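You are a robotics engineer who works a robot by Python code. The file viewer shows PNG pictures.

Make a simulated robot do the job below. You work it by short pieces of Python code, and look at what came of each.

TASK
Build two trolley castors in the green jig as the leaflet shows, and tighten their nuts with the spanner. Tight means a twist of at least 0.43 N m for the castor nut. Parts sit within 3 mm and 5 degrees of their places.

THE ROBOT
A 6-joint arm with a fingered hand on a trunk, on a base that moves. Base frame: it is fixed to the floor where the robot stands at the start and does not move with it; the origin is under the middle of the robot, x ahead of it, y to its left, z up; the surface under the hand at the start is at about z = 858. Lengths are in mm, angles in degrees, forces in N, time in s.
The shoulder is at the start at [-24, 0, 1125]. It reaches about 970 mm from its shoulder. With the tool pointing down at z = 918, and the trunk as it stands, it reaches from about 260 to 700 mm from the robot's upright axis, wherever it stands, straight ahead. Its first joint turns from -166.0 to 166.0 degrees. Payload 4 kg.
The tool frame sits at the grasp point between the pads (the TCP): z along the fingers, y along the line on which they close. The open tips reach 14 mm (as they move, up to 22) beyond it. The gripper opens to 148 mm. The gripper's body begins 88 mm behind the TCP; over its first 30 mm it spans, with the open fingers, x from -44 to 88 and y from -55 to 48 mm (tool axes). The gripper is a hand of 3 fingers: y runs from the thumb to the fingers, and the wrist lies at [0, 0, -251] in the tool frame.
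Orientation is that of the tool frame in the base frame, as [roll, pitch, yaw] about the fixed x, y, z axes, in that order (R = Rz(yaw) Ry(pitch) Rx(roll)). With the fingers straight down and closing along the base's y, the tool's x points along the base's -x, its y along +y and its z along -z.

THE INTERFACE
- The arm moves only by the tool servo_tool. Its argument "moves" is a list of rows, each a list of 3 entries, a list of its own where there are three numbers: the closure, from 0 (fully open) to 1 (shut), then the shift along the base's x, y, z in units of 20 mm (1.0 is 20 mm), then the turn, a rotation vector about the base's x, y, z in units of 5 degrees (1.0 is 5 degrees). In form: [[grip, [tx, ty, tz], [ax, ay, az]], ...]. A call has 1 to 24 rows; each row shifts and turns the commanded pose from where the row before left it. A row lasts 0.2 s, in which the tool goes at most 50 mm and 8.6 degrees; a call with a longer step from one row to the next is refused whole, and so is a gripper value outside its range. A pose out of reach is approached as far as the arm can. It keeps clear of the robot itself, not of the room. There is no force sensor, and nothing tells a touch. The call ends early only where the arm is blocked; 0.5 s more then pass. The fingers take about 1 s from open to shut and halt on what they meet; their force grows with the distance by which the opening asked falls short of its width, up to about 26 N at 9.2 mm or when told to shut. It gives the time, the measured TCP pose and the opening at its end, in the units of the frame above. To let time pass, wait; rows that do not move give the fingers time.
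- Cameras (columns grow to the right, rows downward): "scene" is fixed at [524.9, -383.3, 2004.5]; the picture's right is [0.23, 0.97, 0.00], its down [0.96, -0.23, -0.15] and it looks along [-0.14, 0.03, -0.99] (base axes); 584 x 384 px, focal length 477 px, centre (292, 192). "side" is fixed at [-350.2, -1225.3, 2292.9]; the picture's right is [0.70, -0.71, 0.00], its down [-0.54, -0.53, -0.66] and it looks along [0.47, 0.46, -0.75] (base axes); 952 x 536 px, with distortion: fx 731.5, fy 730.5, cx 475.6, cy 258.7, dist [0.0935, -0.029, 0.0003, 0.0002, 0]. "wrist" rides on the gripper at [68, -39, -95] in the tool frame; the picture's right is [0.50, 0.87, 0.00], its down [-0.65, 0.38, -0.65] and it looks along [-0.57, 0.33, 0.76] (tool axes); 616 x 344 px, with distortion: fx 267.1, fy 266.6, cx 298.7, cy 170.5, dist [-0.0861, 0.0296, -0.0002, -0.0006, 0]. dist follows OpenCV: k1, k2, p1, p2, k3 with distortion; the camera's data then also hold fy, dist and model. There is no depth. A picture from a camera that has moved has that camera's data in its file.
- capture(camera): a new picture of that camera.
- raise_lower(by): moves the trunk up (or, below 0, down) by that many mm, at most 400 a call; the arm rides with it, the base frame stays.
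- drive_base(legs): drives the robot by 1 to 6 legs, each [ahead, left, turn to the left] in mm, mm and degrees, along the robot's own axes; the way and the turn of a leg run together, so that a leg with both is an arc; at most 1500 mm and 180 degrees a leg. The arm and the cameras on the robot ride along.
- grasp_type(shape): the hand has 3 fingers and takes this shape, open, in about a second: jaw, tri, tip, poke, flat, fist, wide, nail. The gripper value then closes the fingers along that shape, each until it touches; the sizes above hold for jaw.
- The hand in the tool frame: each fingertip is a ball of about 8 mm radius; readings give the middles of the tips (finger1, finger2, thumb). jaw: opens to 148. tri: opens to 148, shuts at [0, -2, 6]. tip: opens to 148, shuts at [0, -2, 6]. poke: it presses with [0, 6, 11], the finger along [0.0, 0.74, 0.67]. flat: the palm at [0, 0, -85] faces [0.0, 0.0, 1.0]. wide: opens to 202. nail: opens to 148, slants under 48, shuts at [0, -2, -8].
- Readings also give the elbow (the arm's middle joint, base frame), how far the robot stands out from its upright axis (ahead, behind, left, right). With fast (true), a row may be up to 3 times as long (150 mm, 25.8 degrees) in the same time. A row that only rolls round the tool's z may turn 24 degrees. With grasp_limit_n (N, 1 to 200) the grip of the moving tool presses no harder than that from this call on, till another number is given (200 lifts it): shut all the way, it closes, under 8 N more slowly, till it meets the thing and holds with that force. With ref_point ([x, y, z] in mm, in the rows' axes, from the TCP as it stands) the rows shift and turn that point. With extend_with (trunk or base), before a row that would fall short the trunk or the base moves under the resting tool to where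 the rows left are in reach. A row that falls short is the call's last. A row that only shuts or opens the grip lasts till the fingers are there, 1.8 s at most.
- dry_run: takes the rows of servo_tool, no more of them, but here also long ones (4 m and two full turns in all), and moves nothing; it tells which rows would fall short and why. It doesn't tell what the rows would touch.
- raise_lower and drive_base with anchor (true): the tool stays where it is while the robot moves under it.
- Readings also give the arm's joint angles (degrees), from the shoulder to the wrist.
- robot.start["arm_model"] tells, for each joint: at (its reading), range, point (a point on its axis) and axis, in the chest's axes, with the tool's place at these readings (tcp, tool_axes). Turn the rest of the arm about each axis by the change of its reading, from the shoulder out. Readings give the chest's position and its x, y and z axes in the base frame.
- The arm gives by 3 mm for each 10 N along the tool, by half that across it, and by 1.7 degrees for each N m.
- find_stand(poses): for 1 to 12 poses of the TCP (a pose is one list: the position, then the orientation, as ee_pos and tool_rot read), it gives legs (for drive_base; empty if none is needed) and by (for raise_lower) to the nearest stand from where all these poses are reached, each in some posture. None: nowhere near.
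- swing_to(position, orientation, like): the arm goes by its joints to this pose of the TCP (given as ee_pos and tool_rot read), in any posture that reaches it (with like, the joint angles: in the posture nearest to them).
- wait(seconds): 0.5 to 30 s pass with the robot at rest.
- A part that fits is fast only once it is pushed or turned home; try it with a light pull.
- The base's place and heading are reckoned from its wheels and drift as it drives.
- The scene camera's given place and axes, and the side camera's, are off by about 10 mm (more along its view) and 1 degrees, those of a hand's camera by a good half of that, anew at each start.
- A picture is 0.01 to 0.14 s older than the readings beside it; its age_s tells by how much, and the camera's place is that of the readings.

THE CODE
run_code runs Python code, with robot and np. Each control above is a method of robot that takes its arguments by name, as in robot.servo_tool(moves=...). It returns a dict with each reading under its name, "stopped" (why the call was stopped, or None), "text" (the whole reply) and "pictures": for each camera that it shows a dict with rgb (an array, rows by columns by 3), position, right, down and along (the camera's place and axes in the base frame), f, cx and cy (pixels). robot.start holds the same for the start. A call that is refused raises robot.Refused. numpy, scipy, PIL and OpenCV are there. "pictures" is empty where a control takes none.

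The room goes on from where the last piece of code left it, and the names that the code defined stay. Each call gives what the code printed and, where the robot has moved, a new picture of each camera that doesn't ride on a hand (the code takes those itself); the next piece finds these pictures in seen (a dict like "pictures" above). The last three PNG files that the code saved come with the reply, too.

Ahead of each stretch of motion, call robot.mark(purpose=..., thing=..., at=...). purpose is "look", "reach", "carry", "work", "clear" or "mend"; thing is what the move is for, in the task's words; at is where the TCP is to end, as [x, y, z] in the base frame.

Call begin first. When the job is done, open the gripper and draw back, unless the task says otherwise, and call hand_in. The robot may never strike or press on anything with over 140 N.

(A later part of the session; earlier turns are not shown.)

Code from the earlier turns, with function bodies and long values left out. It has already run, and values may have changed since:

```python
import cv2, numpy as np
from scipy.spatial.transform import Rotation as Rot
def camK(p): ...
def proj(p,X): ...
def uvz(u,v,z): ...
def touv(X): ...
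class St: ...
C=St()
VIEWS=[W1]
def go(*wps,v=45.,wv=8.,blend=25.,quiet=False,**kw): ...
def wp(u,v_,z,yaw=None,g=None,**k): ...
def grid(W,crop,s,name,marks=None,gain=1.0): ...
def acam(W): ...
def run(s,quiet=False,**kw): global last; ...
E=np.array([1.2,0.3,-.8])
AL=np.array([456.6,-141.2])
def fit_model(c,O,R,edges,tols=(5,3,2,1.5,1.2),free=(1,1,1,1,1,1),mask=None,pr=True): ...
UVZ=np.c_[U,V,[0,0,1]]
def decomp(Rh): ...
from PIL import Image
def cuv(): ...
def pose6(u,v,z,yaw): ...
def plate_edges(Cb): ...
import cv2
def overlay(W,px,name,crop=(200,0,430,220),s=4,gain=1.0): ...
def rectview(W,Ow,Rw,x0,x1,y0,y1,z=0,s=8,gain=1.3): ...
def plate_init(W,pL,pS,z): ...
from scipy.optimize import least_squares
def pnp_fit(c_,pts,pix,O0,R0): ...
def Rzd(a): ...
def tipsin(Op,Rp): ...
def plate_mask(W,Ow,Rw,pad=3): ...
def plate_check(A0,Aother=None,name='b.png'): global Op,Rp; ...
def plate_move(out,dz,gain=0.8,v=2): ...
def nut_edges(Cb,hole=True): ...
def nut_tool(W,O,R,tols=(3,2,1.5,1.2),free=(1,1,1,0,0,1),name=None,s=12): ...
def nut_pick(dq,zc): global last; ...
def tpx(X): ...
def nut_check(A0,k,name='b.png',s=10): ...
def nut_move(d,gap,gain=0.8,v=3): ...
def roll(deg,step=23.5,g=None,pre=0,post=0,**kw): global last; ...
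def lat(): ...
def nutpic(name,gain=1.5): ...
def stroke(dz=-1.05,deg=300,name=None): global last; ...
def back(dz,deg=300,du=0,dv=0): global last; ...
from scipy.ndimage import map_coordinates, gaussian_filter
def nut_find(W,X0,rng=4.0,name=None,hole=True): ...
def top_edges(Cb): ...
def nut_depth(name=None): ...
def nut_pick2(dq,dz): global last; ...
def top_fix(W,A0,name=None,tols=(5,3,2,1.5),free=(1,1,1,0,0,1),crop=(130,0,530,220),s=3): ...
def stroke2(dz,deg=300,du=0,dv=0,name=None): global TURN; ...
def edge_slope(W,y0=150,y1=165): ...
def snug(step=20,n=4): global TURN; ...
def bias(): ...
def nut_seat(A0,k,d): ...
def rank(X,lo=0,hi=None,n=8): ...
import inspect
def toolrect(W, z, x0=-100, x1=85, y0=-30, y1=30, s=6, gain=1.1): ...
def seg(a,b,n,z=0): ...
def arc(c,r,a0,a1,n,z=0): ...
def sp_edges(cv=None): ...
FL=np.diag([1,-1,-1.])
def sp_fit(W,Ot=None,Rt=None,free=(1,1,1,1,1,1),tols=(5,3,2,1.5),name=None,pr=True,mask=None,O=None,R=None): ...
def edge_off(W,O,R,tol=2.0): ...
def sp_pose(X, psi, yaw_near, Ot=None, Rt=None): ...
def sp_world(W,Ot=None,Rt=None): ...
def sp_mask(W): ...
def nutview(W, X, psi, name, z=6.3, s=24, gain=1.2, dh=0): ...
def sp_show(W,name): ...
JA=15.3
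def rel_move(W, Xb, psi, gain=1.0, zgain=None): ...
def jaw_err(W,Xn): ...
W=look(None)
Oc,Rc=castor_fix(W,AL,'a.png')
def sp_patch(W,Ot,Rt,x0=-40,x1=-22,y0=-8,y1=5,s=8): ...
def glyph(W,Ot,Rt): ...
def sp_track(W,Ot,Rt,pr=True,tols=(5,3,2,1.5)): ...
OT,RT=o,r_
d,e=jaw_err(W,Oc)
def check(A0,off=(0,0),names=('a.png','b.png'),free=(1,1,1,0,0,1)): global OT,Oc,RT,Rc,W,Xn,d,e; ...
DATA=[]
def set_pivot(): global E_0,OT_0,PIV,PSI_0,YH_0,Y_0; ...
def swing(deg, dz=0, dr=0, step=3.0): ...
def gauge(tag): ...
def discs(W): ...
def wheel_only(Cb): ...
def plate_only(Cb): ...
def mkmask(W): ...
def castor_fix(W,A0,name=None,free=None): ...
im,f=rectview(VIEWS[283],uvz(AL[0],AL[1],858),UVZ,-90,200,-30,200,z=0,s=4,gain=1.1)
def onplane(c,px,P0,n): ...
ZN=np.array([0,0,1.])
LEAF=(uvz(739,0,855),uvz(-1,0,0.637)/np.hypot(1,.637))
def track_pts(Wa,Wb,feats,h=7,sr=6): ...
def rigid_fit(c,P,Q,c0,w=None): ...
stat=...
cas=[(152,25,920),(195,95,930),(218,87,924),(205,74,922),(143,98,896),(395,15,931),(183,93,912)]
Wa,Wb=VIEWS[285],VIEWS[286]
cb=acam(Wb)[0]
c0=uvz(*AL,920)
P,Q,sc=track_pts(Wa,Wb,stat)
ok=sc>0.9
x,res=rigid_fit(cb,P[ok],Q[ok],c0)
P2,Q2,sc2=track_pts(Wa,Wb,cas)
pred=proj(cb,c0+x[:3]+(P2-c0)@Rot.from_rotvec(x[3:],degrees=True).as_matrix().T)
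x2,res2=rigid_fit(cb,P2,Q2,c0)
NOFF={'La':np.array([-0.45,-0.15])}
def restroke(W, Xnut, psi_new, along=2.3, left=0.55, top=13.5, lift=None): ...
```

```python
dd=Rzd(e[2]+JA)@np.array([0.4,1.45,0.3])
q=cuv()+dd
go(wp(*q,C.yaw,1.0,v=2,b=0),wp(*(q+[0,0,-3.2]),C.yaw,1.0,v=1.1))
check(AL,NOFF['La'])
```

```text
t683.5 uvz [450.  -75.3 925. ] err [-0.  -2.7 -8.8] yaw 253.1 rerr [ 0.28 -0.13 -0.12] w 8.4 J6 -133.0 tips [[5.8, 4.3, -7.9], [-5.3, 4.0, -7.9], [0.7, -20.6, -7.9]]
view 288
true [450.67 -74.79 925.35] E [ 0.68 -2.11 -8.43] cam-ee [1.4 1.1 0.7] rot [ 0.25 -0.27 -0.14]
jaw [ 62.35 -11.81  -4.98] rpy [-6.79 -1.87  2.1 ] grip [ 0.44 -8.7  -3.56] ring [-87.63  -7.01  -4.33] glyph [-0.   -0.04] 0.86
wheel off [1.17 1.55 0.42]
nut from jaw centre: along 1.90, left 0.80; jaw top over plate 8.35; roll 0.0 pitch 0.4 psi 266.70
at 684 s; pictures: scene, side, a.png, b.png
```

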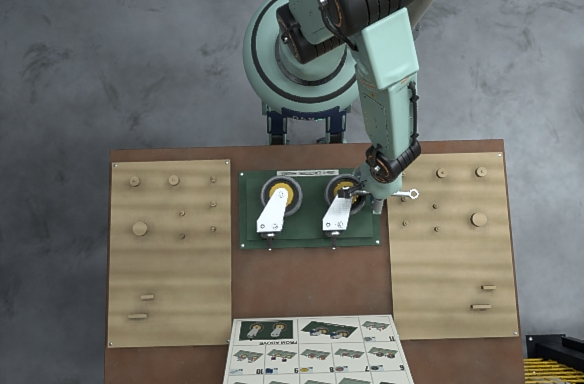

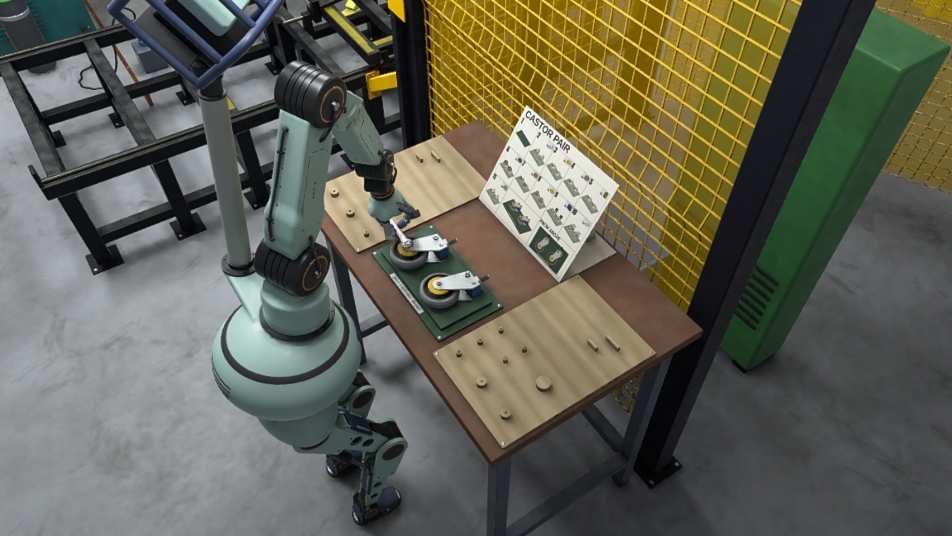

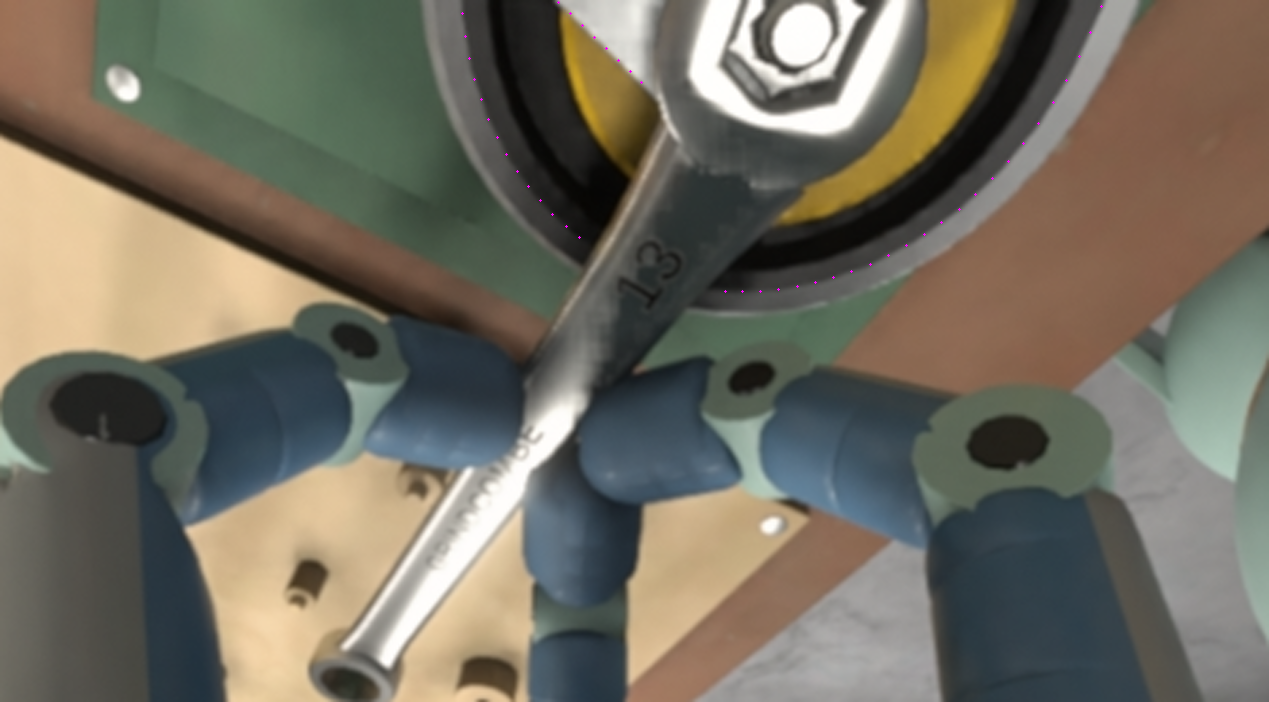

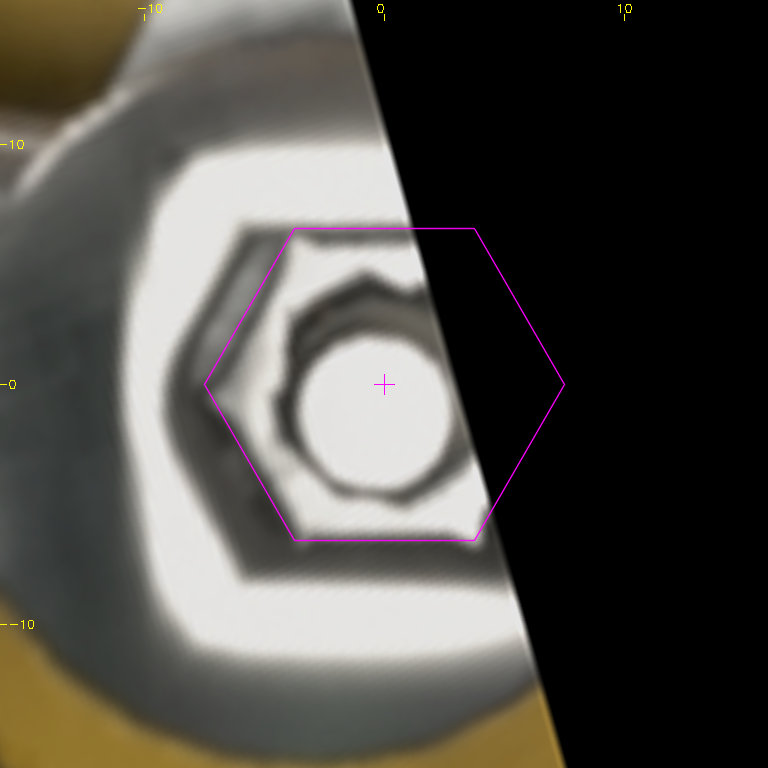

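```python
def set_pivot():
    global PIV,E_0,Y_0,PSI_0,OT_0,JOFF
    c_,p_,R_=acam(W)
    PIV=cuv()+touv(Xn-p_); E_0=E.copy(); Y_0=C.yaw; PSI_0=e[2]; OT_0=(OT.copy(),RT.copy())
def gauge(tag):
    c_,p_,R_=acam(W)
    r=cuv()-PIV; L=np.hypot(*r[:2]); tan=np.array([r[1],-r[0],0])/L; rad=np.r_[r[:2]/L,0]
    give=-(E-E_0)@tan
    Ev=touv(p_-Xn)-r
    ee=Rot.from_matrix(FL@RT).as_euler('xyz',degrees=True); e0=Rot.from_matrix(FL@OT_0[1]).as_euler('xyz',degrees=True)
    g1=OT+RT@[-62,-0.9,0.5]
    row=dict(tag=tag,cmd=Y_0-C.yaw,span=(PSI_0-e[2]+180)%360-180,give=give,lag=-Ev@tan,rad=Ev@rad,dz=Ev[2],perp=g1[1]-.33*g1[2],twist=ee[2]-e0[2],view=len(VIEWS)-1)
    DATA.append(row); print({k:(round(float(v),2) if not isinstance(v,str) else v) for k,v in row.items()})
set_pivot()
robot.mark(purpose='work',thing='left castor axle nut',at=list(uvz(505,-97,922)))
dd=Rzd(e[2]+JA)@np.array([0.6,0,-2.5])
go(wp(*(cuv()+dd),C.yaw,1.0,v=1.5),quiet=True)
swing(20)
check(AL,NOFF['La']); gauge('La2'); print(discs(W).round(2))
```

```text
t686.1 uvz [473.4 -77.6 923.9] err [ 0.9 -2.7 -7.4] yaw 233.1 rerr [ 0.3  -0.04 -0.12] w 8.4 J6 -110.1 tips [[5.8, 4.3, -7.9], [-5.3, 4.0, -7.9], [0.7, -20.6, -7.9]]
view 289
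true [474.04 -77.09 923.18] E [ 1.5  -2.17 -8.11] cam-ee [ 1.2  1.1 -1.4] rot [ 0.19 -0.1  -0.26]
jaw [ 62.44 -11.27  -5.32] rpy [-7.04 -1.91  1.49] grip [ 0.49 -8.83 -3.86] ring [-87.59  -8.09  -4.57] glyph [ 0.02 -0.04] 0.92
wheel off [1.04 1.4  0.73]
nut from jaw centre: along 1.61, left 0.58; jaw top over plate 6.16; roll -0.5 pitch 0.4 psi 245.98
{'tag': 'La2', 'cmd': 20.0, 'span': 20.73, 'give': -0.81, 'lag': -0.9, 'rad': 0.32, 'dz': 0.01, 'perp': -7.55, 'twist': -0.61, 'view': 289.0}
[377.72 139.7  231.24 125.51 472.59 163.75 141.08 151.03]
at 686 s; pictures: scene, side, a.png, b.png
```

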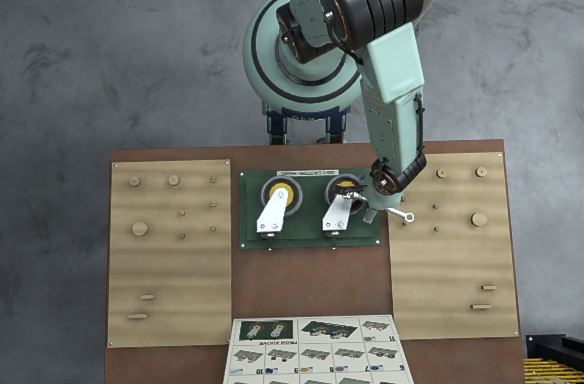

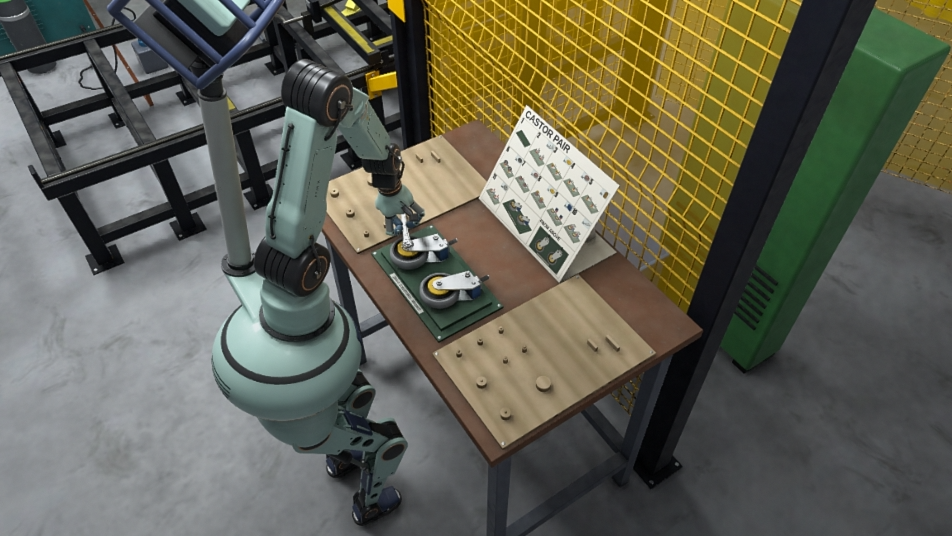

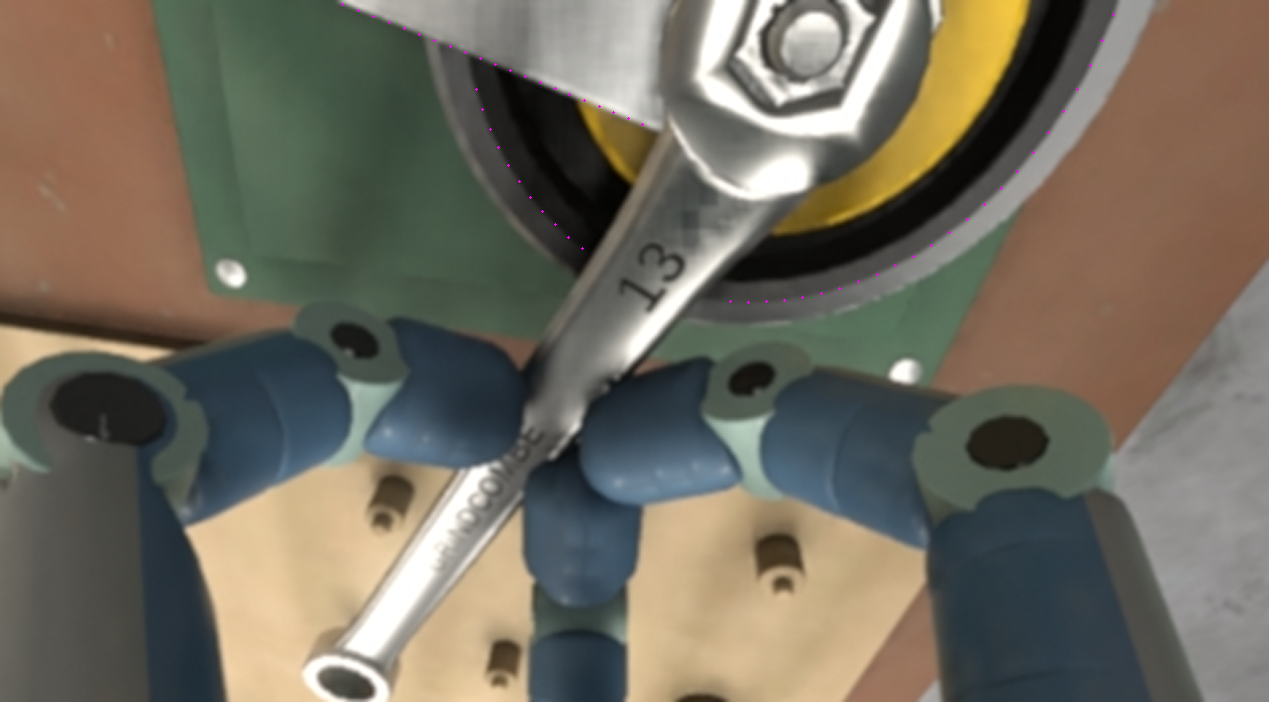

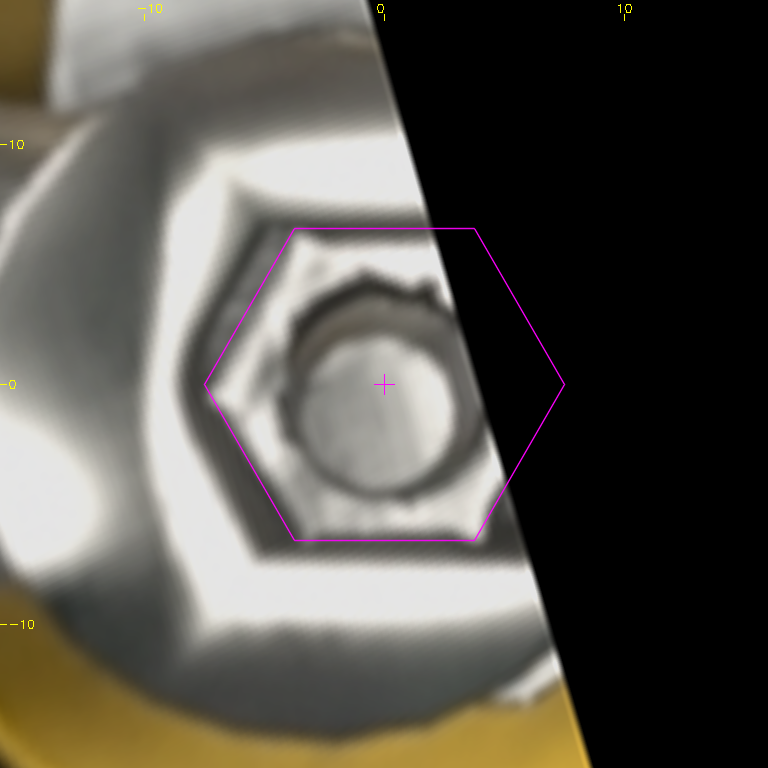

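```python
for i in range(205,269):
    Wv=VIEWS[i]; r=Wv['r']; T=np.array(r['fingertips'])
    print(i,'t%.1f'%r['time'],touv(acam(Wv)[1]).round(1),'yaw %.0f g %.2f'%Wv['cmd'][1:],'r',np.hypot(T[:,0],T[:,1]).round(1),'rz %.1f'%((r['tool_rot'][2]-Wv['cmd'][1]+180)%360-180))
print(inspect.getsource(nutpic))
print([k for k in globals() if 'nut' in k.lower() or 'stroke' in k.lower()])
```

```text
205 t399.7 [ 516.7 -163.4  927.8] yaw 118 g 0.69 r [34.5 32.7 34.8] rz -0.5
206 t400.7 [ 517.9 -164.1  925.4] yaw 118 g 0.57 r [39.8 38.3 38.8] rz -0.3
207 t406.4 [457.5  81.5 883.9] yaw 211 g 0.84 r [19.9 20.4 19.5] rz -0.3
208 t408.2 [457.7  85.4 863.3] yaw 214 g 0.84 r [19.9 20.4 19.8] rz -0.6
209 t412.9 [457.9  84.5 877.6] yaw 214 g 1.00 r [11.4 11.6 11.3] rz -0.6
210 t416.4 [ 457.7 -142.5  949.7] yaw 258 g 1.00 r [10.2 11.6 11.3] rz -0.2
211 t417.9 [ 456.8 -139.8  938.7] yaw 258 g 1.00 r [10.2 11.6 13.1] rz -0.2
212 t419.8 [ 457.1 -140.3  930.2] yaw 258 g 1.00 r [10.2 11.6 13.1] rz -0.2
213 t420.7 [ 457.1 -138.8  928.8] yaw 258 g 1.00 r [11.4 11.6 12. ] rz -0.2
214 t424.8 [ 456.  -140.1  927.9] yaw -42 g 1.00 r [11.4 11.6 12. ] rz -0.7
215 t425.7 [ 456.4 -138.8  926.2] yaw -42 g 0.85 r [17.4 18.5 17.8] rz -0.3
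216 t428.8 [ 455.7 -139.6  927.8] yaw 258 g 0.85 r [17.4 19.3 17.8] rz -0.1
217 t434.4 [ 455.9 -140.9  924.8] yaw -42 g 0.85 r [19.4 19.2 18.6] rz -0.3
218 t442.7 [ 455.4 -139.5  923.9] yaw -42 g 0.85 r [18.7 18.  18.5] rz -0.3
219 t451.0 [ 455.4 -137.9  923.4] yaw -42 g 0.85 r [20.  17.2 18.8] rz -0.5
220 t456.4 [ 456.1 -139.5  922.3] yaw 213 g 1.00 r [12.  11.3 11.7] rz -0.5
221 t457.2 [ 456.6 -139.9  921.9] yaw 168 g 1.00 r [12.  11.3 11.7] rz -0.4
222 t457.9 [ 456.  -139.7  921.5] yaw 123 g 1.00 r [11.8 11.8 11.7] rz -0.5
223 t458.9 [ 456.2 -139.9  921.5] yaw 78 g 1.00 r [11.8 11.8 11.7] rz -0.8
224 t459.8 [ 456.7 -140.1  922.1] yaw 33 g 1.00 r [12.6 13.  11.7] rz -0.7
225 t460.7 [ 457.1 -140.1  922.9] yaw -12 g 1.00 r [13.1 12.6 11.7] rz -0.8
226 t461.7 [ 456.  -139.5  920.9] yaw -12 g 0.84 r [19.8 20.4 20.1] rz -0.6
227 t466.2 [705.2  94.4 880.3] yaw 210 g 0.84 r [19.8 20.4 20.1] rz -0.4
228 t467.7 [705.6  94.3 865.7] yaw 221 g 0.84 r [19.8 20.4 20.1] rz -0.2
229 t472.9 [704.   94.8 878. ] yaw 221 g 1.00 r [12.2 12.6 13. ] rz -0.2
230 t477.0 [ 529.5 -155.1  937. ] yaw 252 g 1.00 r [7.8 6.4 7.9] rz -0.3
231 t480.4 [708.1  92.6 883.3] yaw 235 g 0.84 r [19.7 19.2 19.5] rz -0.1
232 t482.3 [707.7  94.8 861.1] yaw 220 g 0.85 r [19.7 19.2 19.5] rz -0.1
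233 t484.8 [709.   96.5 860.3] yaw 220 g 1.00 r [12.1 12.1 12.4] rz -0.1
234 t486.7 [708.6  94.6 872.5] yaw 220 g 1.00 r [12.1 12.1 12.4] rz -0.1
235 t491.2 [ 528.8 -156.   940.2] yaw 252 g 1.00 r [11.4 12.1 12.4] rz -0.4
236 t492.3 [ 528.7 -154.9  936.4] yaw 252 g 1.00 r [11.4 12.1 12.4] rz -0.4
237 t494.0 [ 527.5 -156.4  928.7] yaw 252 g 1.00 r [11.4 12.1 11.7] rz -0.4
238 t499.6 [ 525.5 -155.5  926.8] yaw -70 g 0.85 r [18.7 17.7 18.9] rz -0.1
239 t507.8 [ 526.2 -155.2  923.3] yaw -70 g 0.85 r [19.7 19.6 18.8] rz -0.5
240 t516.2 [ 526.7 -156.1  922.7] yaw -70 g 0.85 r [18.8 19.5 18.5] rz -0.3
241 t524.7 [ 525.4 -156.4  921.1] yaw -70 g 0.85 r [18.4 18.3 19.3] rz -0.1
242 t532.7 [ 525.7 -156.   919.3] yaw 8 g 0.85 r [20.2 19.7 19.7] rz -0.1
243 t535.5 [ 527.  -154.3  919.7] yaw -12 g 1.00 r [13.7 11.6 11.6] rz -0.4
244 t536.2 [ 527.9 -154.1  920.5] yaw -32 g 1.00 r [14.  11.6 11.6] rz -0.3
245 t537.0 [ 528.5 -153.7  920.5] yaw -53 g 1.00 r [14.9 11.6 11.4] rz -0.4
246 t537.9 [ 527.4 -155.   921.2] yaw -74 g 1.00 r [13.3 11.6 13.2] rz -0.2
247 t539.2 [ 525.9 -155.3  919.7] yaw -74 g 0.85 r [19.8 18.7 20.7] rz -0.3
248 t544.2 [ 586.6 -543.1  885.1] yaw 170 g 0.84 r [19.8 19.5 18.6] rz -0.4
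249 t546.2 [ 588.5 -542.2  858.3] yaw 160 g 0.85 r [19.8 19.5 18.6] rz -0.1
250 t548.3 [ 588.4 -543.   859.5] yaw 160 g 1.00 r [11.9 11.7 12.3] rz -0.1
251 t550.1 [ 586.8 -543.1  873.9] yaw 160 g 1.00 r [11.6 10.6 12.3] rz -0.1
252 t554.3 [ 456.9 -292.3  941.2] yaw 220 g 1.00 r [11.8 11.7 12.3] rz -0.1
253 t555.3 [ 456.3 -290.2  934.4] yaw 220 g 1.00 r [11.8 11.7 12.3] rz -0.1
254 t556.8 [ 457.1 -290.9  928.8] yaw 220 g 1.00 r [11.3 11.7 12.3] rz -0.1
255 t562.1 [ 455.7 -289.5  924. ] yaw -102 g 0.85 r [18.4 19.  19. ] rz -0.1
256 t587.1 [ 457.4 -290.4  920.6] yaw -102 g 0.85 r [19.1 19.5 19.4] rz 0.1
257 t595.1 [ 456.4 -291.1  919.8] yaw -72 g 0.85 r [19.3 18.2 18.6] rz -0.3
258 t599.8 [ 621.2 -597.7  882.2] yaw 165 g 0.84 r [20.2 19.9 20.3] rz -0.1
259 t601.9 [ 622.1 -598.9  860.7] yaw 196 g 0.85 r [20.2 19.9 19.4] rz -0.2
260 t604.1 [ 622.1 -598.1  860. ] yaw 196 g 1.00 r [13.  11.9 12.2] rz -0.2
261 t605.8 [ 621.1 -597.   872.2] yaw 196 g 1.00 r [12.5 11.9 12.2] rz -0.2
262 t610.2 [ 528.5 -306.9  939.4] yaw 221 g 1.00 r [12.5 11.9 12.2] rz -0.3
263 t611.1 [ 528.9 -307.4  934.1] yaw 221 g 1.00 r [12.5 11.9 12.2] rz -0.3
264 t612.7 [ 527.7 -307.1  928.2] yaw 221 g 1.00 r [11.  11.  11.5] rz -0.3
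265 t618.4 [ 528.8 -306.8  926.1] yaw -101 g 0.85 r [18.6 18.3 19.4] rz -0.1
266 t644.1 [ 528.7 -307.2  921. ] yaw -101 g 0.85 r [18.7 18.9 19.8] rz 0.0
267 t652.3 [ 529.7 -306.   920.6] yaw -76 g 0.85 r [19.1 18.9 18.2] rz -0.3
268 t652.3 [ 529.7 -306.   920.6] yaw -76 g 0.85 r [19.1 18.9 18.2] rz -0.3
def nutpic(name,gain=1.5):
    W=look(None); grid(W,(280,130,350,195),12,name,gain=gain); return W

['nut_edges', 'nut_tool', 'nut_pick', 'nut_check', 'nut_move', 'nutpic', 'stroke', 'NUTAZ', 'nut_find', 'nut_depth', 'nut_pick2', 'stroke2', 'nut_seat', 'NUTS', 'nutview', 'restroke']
at 686 s; pictures: none, as the robot has not moved
```

```python
swing(20,dz=-0.4)
check(AL,NOFF['La']); gauge('La2'); print(discs(W).round(2))
```

```text
t687.9 uvz [493.1 -87.9 922.7] err [ 0.1 -3.8 -8.2] yaw 213.1 rerr [ 0.2  -0.49 -0.33] w 8.4 J6 -90.0 tips [[5.8, 4.3, -7.9], [-5.3, 4.0, -7.9], [0.7, -20.6, -7.9]]
view 290
true [493.77 -87.07 922.32] E [ 0.72 -2.92 -8.57] cam-ee [ 1.3  1.7 -0.8] rot [ 0.07 -0.49 -0.32]
jaw [ 62.58 -12.37  -6.37] rpy [-6.03 -2.57  2.32] grip [ 0.7  -9.01 -4.19] ring [-87.37  -6.93  -3.91] glyph [-0.03 -0.05] 0.93
wheel off [1.02 0.66 0.47]
nut from jaw centre: along 1.08, left 0.58; jaw top over plate 6.58; roll 0.8 pitch -0.2 psi 226.66
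{'tag': 'La2', 'cmd': 40.0, 'span': 40.04, 'give': -0.49, 'lag': -0.12, 'rad': 0.18, 'dz': -0.19, 'perp': -7.63, 'twist': 0.22, 'view': 290.0}
[377.76 139.56 231.17 125.42 472.64 163.68 141.22 151.03]
at 688 s; pictures: scene, side, a.png, b.png
```

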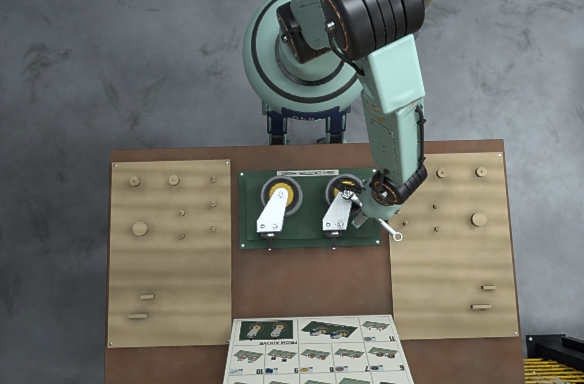

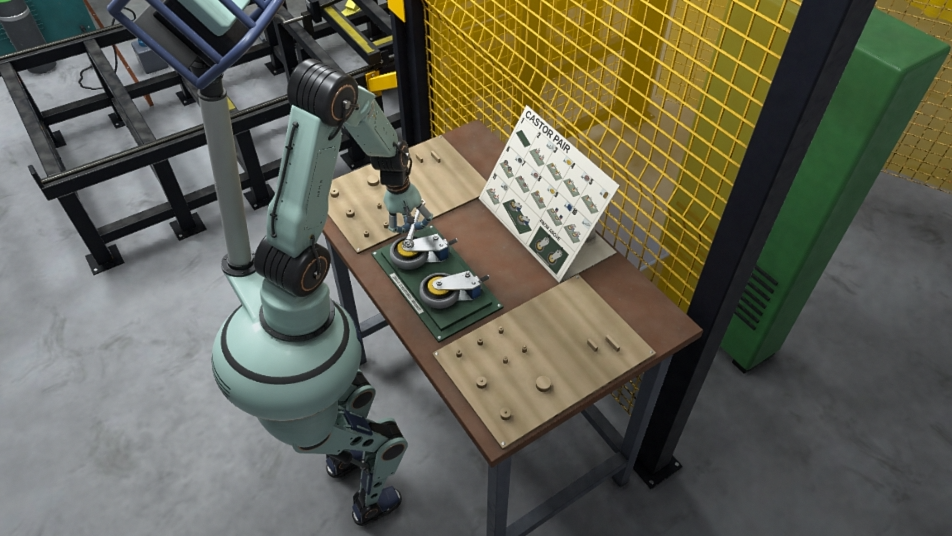

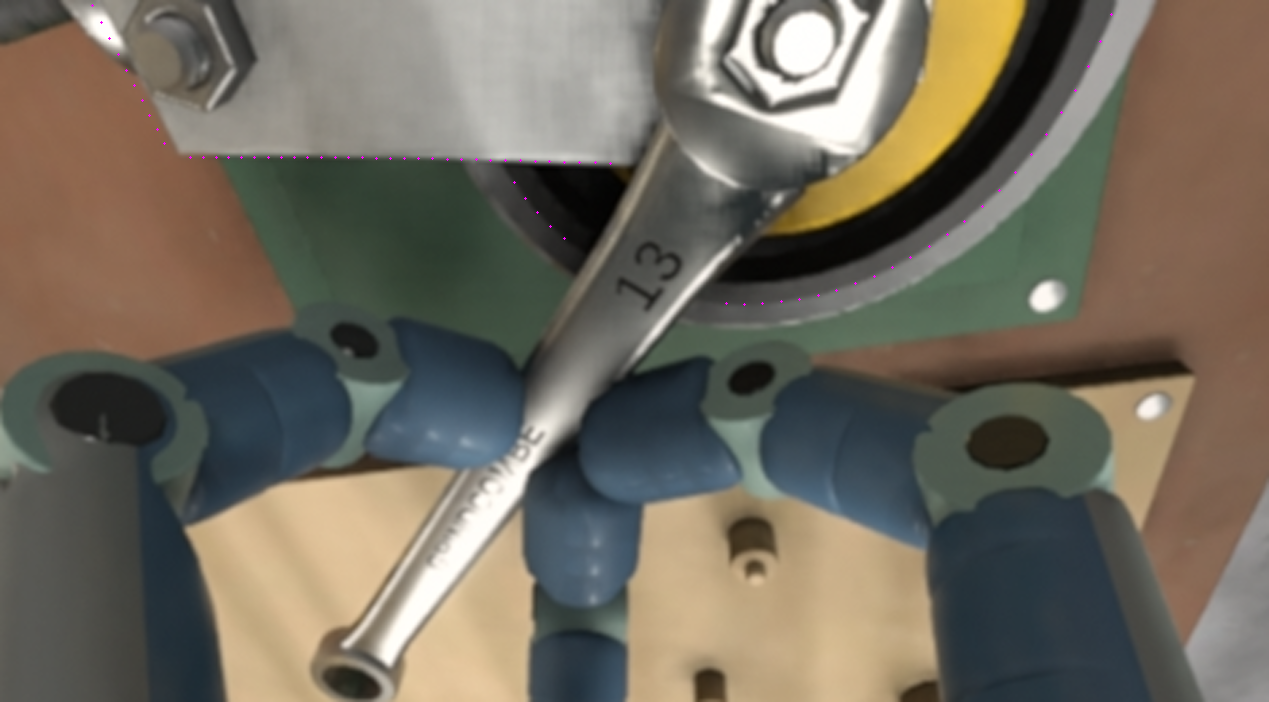

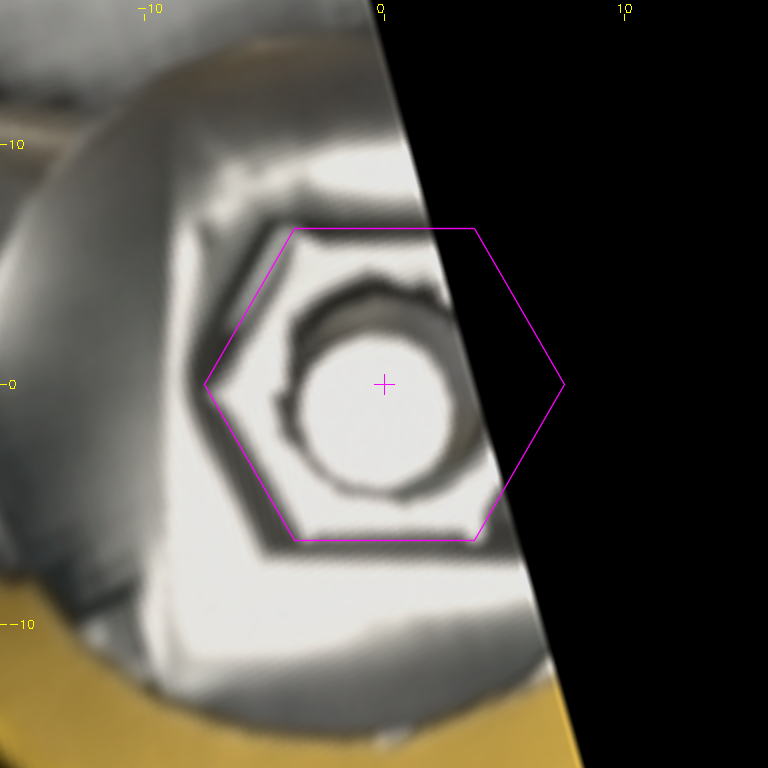

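```python
swing(22,dz=0.2)
check(AL,NOFF['La']); gauge('La2'); print(discs(W).round(2))
```

```text
t689.9 uvz [ 511.5 -102.3  923. ] err [ 1.1 -0.6 -8.1] yaw 191.1 rerr [ 0.1  -0.27 -0.02] w 8.3 J6 -72.4 tips [[5.8, 4.3, -7.9], [-5.3, 4.0, -7.9], [0.7, -20.6, -7.9]]
view 291
true [ 512.23 -102.55  922.16] E [ 1.77 -0.86 -8.92] cam-ee [ 1.4 -0.5 -1.7] rot [ 0.03 -0.34 -0.08]
jaw [ 62.58 -13.33  -6.06] rpy [-6.57 -2.28  3.27] grip [ 0.75 -8.96 -4.19] ring [-87.27  -5.47  -4.33] glyph [0.03 0.02] 0.92
wheel off [ -2.9    9.43 -16.91]
nut from jaw centre: along 0.12, left -8.91; jaw top over plate 23.66; roll 0.2 pitch -0.1 psi 205.86
{'tag': 'La2', 'cmd': 62.0, 'span': 60.84, 'give': 0.43, 'lag': -8.39, 'rad': 0.6, 'dz': 16.84, 'perp': -7.58, 'twist': 1.16, 'view': 291.0}
[377.72 139.18 231.2  125.41 472.61 163.38 141.2  150.93]
at 690 s; pictures: scene, side, a.png, b.png
```

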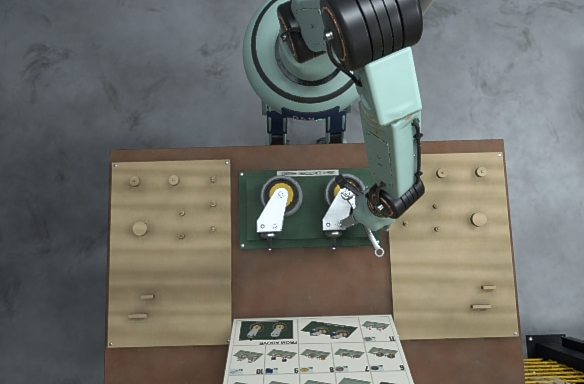

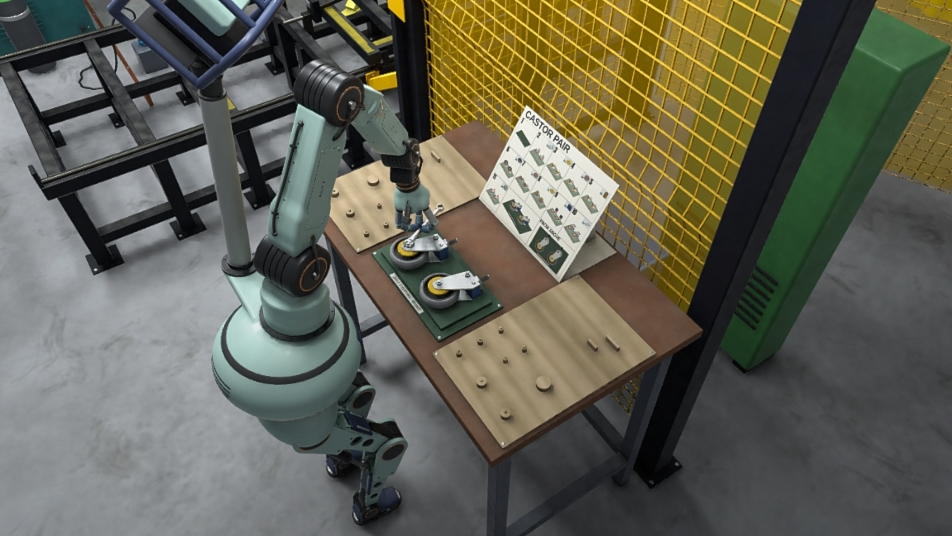

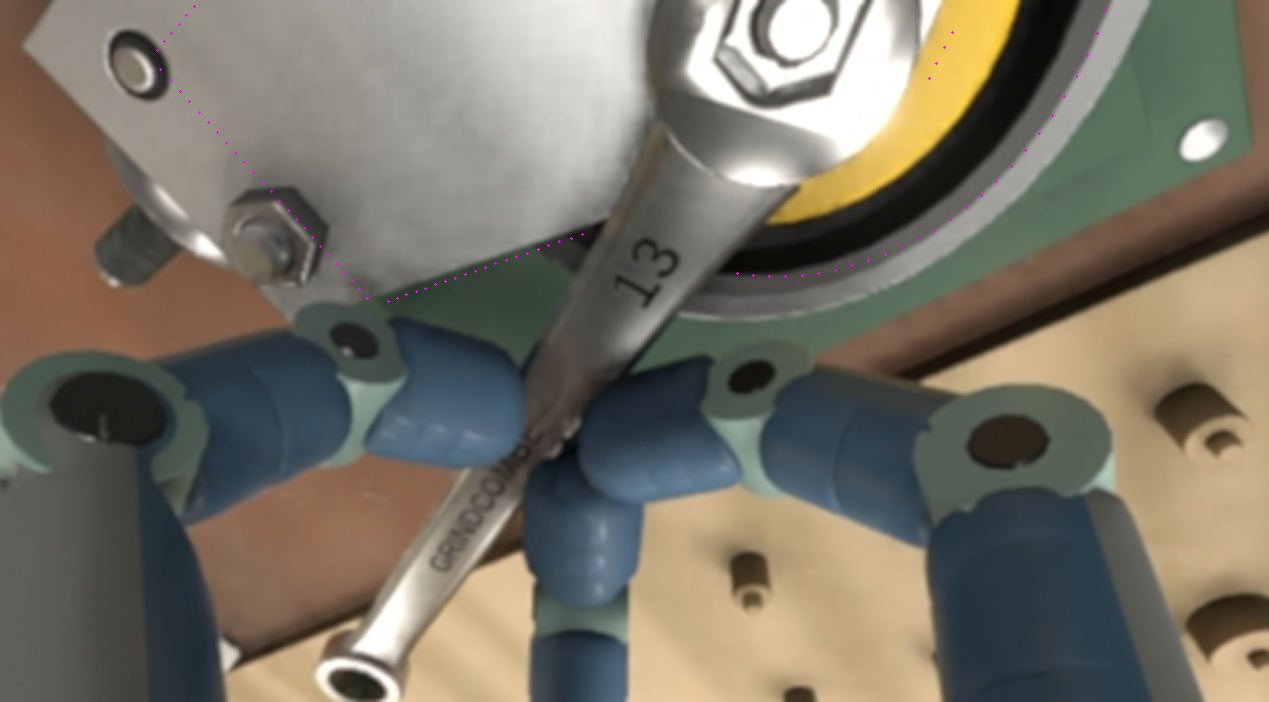

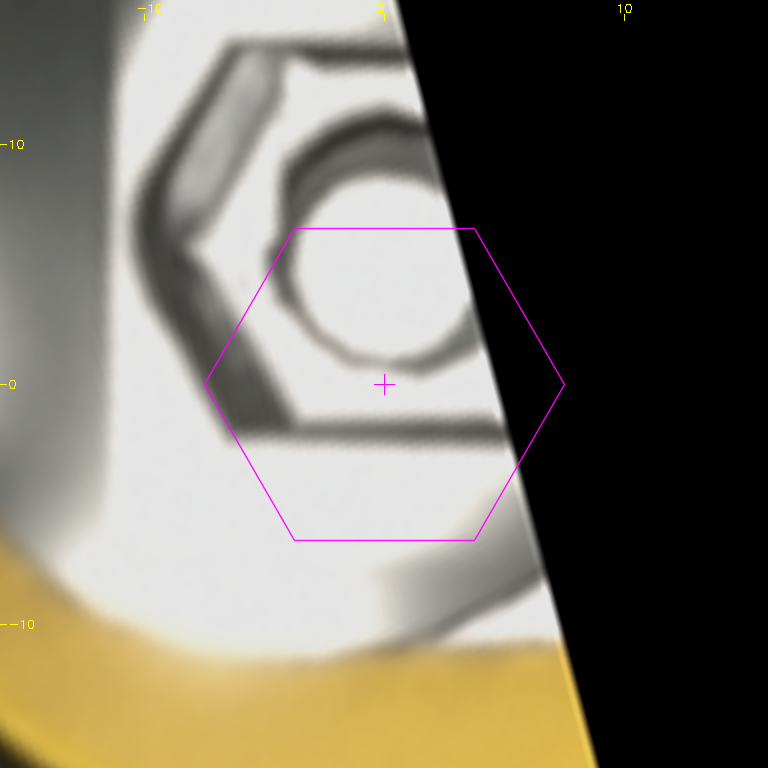

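```python
def vo(ia,ib,stat,cas,c0,pr=True):
    Wa,Wb=VIEWS[ia],VIEWS[ib]; cb,pb,Rb=acam(Wb); ca,pa,Ra_=acam(Wa)
    P,Q,sc=track_pts(Wa,Wb,stat); ok=sc>0.93; x,res=rigid_fit(cb,P[ok],Q[ok],c0)
    Rm=Rot.from_rotvec(x[3:],degrees=True); ptrue=c0+Rm.inv().apply(pb-c0-x[:3])
    dE=touv((ptrue-Wb['cmd'][0])-(pa-Wa['cmd'][0]))
    print(ia,ib,'n',ok.sum(),'res %.2f'%np.abs(res).max(),'true move',touv(ptrue-pa).round(2),'dE',dE.round(2))
    P2,Q2,sc2=track_pts(Wa,Wb,cas)
    # castor marks: shift on their own level
    Pb=np.array([onplane(cb,[q],c0+x[:3]+Rm.apply(p-c0),ZN)[0] for p,q in zip(P2,Q2)]); D=np.array([touv(c0+Rm.inv().apply(b-c0-x[:3])-p) for p,b in zip(P2,Pb)])
    print('   castor marks',[(tuple(d_[:2].round(2).tolist()),round(float(s_),2)) for d_,s_ in zip(D,sc2)])
    return dE
vo(285,286,stat,cas,c0); vo(285,291,stat,cas,c0); vo(285,284,stat,cas,c0);
def castor_fix(W,A0,name=None,free=None):
    c_,p_,R_=acam(W); mk=mkmask(W)
    O,R,px=fit_model(c_,uvz(A0[0]+.9,A0[1]+.8,920.4),UVZ,wheel_only,(4,3,2),(1,1,0,0,0,0),mask=mk,pr=False)
    O,R,px=fit_model(c_,O,UVZ,wheel_only,(3,2,1.5),(1,1,1,0,0,0),mask=mk,pr=False)
    print('wheel off',(touv(O)-np.r_[A0,920.2]).round(2))
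    if name:
        px=proj(c_,O+top_edges(touv(np.array(c_['position'])-O))[0]@UVZ.T)
        ok=(px[:,0]>0)&(px[:,0]<615)&(px[:,1]>0)&(px[:,1]<343); px=px[ok]
        overlay(W,[px[mk(px)]],name,(100,0,570,260),2.7)
    return O,R
Oc,Rc=castor_fix(W,AL,'a.png'); Xn=Oc+UVZ@np.r_[NOFF['La'],0]; d,e=jaw_err(W,Xn); DATA.pop(); gauge('La2')
nutview(W,Xn,e[2],'b.png',gain=.9);
```

```text
285 286 n 13 res 0.34 true move [0.07 1.12 4.21] dE [ 1.04 -0.28  0.71]
   castor marks [((-0.18, 0.1), 1.0), ((0.01, 0.43), 0.84), ((-0.2, 0.02), 0.97), ((-0.3, 0.2), 0.98), ((-0.18, 0.06), 0.96), ((-0.08, 0.13), 0.97), ((-0.37, 0.26), 0.99)]
285 291 n 12 res 0.21 true move [ 1.03  0.54 -0.41] dE [-0.13  0.76 -0.75]
   castor marks [((0.09, -0.04), 0.99), ((0.14, -0.12), 0.94), ((-0.02, -0.02), 0.97), ((0.13, -0.17), 0.98), ((0.21, -0.04), 0.99), ((0.08, 0.04), 0.96), ((0.29, -0.12), 0.99)]
285 284 n 5 res 0.47 true move [-8.79  9.8  -0.51] dE [-0.89  0.19 -0.51]
   castor marks [((3.35, 0.23), 0.3), ((-1.55, 0.01), 0.87), ((-1.23, 0.2), 0.96), ((-1.3, 0.2), 0.96), ((-1.16, 0.07), 0.95), ((-0.7, 0.19), 0.95), ((-1.39, 0.32), 0.99)]
wheel off [1.9  0.92 0.46]
nut from jaw centre: along 2.11, left 0.66; jaw top over plate 6.28; roll 0.2 pitch -0.1 psi 205.86
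{'tag': 'La2', 'cmd': 62.0, 'span': 60.84, 'give': 0.43, 'lag': 1.36, 'rad': 1.34, 'dz': -0.53, 'perp': -7.58, 'twist': 1.16, 'view': 291.0}
at 690 s; pictures: a.png, b.png
```

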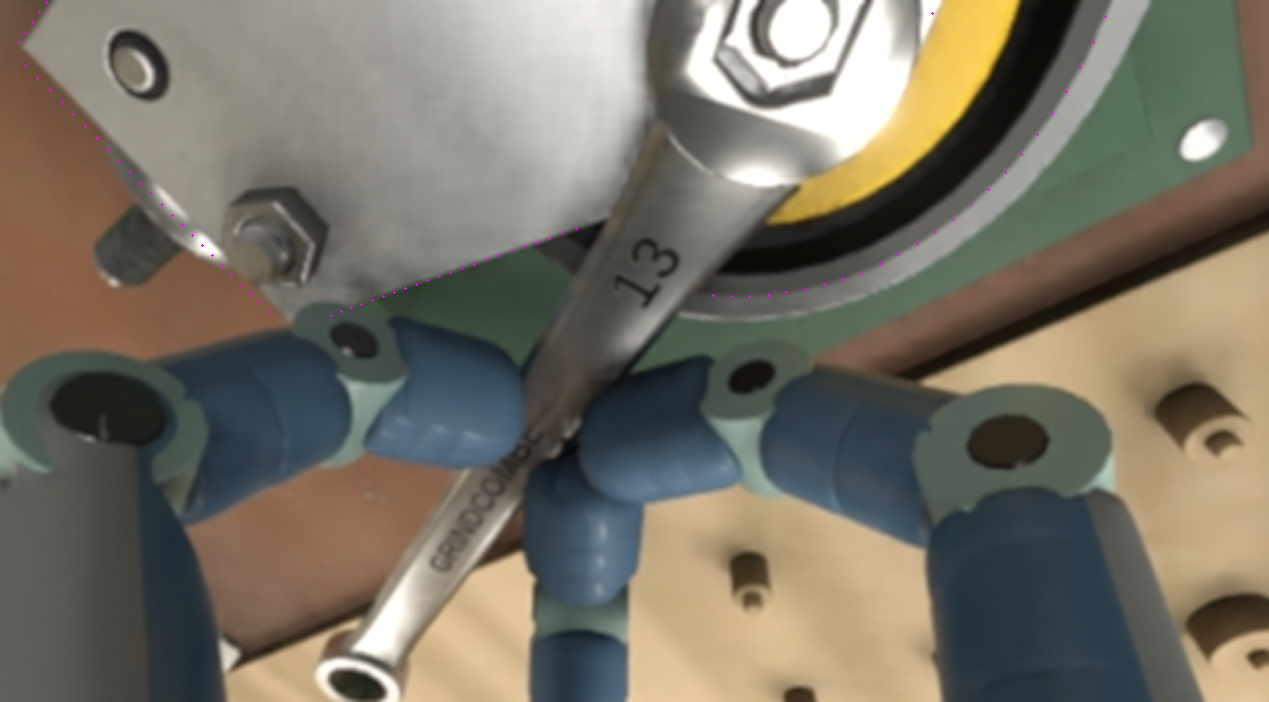

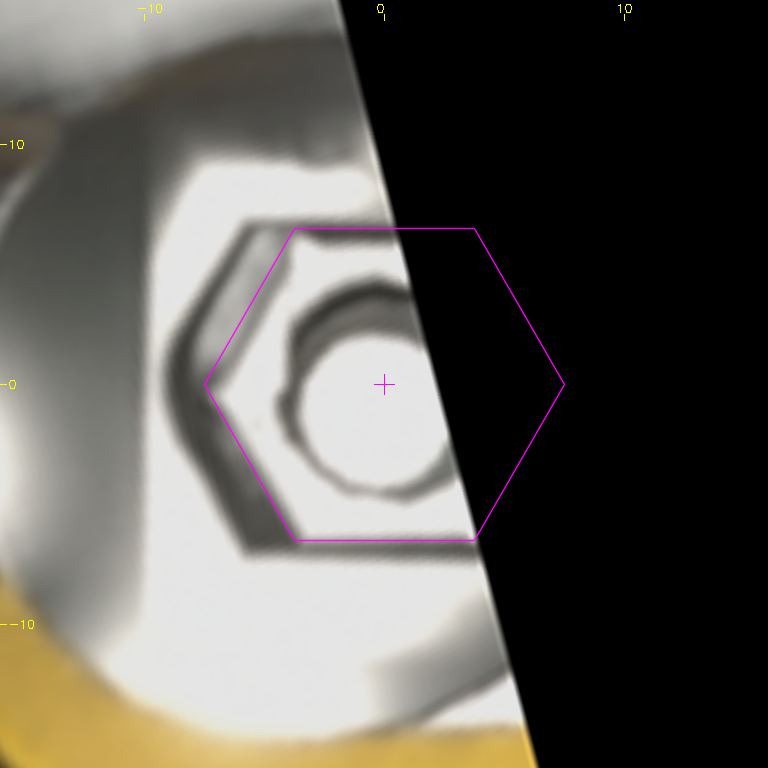

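```python
swing(-3.6,step=1.8)
check(AL,NOFF['La']); gauge('La2 off')
vo(291,292,stat,cas,c0); vo(286,292,[(535,60,859),(549,62,858),(540,166,876),(371,221,876),(389,268,876),(552,246,876),(66,269,None),(78,222,None),(27,232,None),(28,220,None),(34,327,None),(45,81,850),(436,311,858),(605,86,859)],[(160,17,920),(200,85,930),(222,78,924),(210,66,922),(146,90,896),(395,12,931)],c0);
```

```text
t693.6 uvz [ 509.6 -101.2  923.1] err [ 1.5 -2.9 -8. ] yaw 194.7 rerr [ 0.03 -0.31 -0.32] w 8.3 J6 -75.1 tips [[5.8, 4.3, -7.9], [-5.3, 4.0, -7.9], [0.7, -20.6, -7.9]]
view 292
true [509.95 -99.96 922.15] E [ 1.86 -1.59 -8.94] cam-ee [ 0.7  2.6 -1.9] rot [-0.04 -0.29 -0.36]
jaw [ 62.68 -12.84  -6.12] rpy [-7.   -2.2   2.78] grip [ 0.82 -9.   -4.35] ring [-87.23  -6.28  -4.6 ] glyph [0.   0.05] 0.92
wheel off [ 1.95  1.19 -0.33]
nut from jaw centre: along 1.60, left 0.65; jaw top over plate 7.16; roll -0.2 pitch -0.1 psi 208.72
{'tag': 'La2 off', 'cmd': 58.4, 'span': 57.98, 'give': -0.3, 'lag': 0.46, 'rad': 0.85, 'dz': 0.24, 'perp': -7.56, 'twist': 0.68, 'view': 292.0}
291 292 n 11 res 0.15 true move [-2.4   2.27  0.75] dE [-0.03 -1.04  0.75]
   castor marks [((-0.05, -0.07), 0.99), ((-0.17, 0.02), 0.93), ((-0.22, -0.44), 0.98), ((0.22, -0.39), 0.96), ((-0.12, -0.17), 0.97), ((-0.07, -0.06), 0.99), ((-0.21, -0.05), 0.99)]
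286 292 n 13 res 0.27 true move [-1.43  1.79 -3.83] dE [-1.18  0.1  -0.68]
   castor marks [((0.22, -0.1), 0.99), ((0.07, -0.12), 0.9), ((-0.03, -0.36), 0.95), ((0.57, -0.51), 0.95), ((0.38, -0.32), 0.94), ((0.11, -0.03), 0.99)]
at 694 s; pictures: scene, side, a.png, b.png
```

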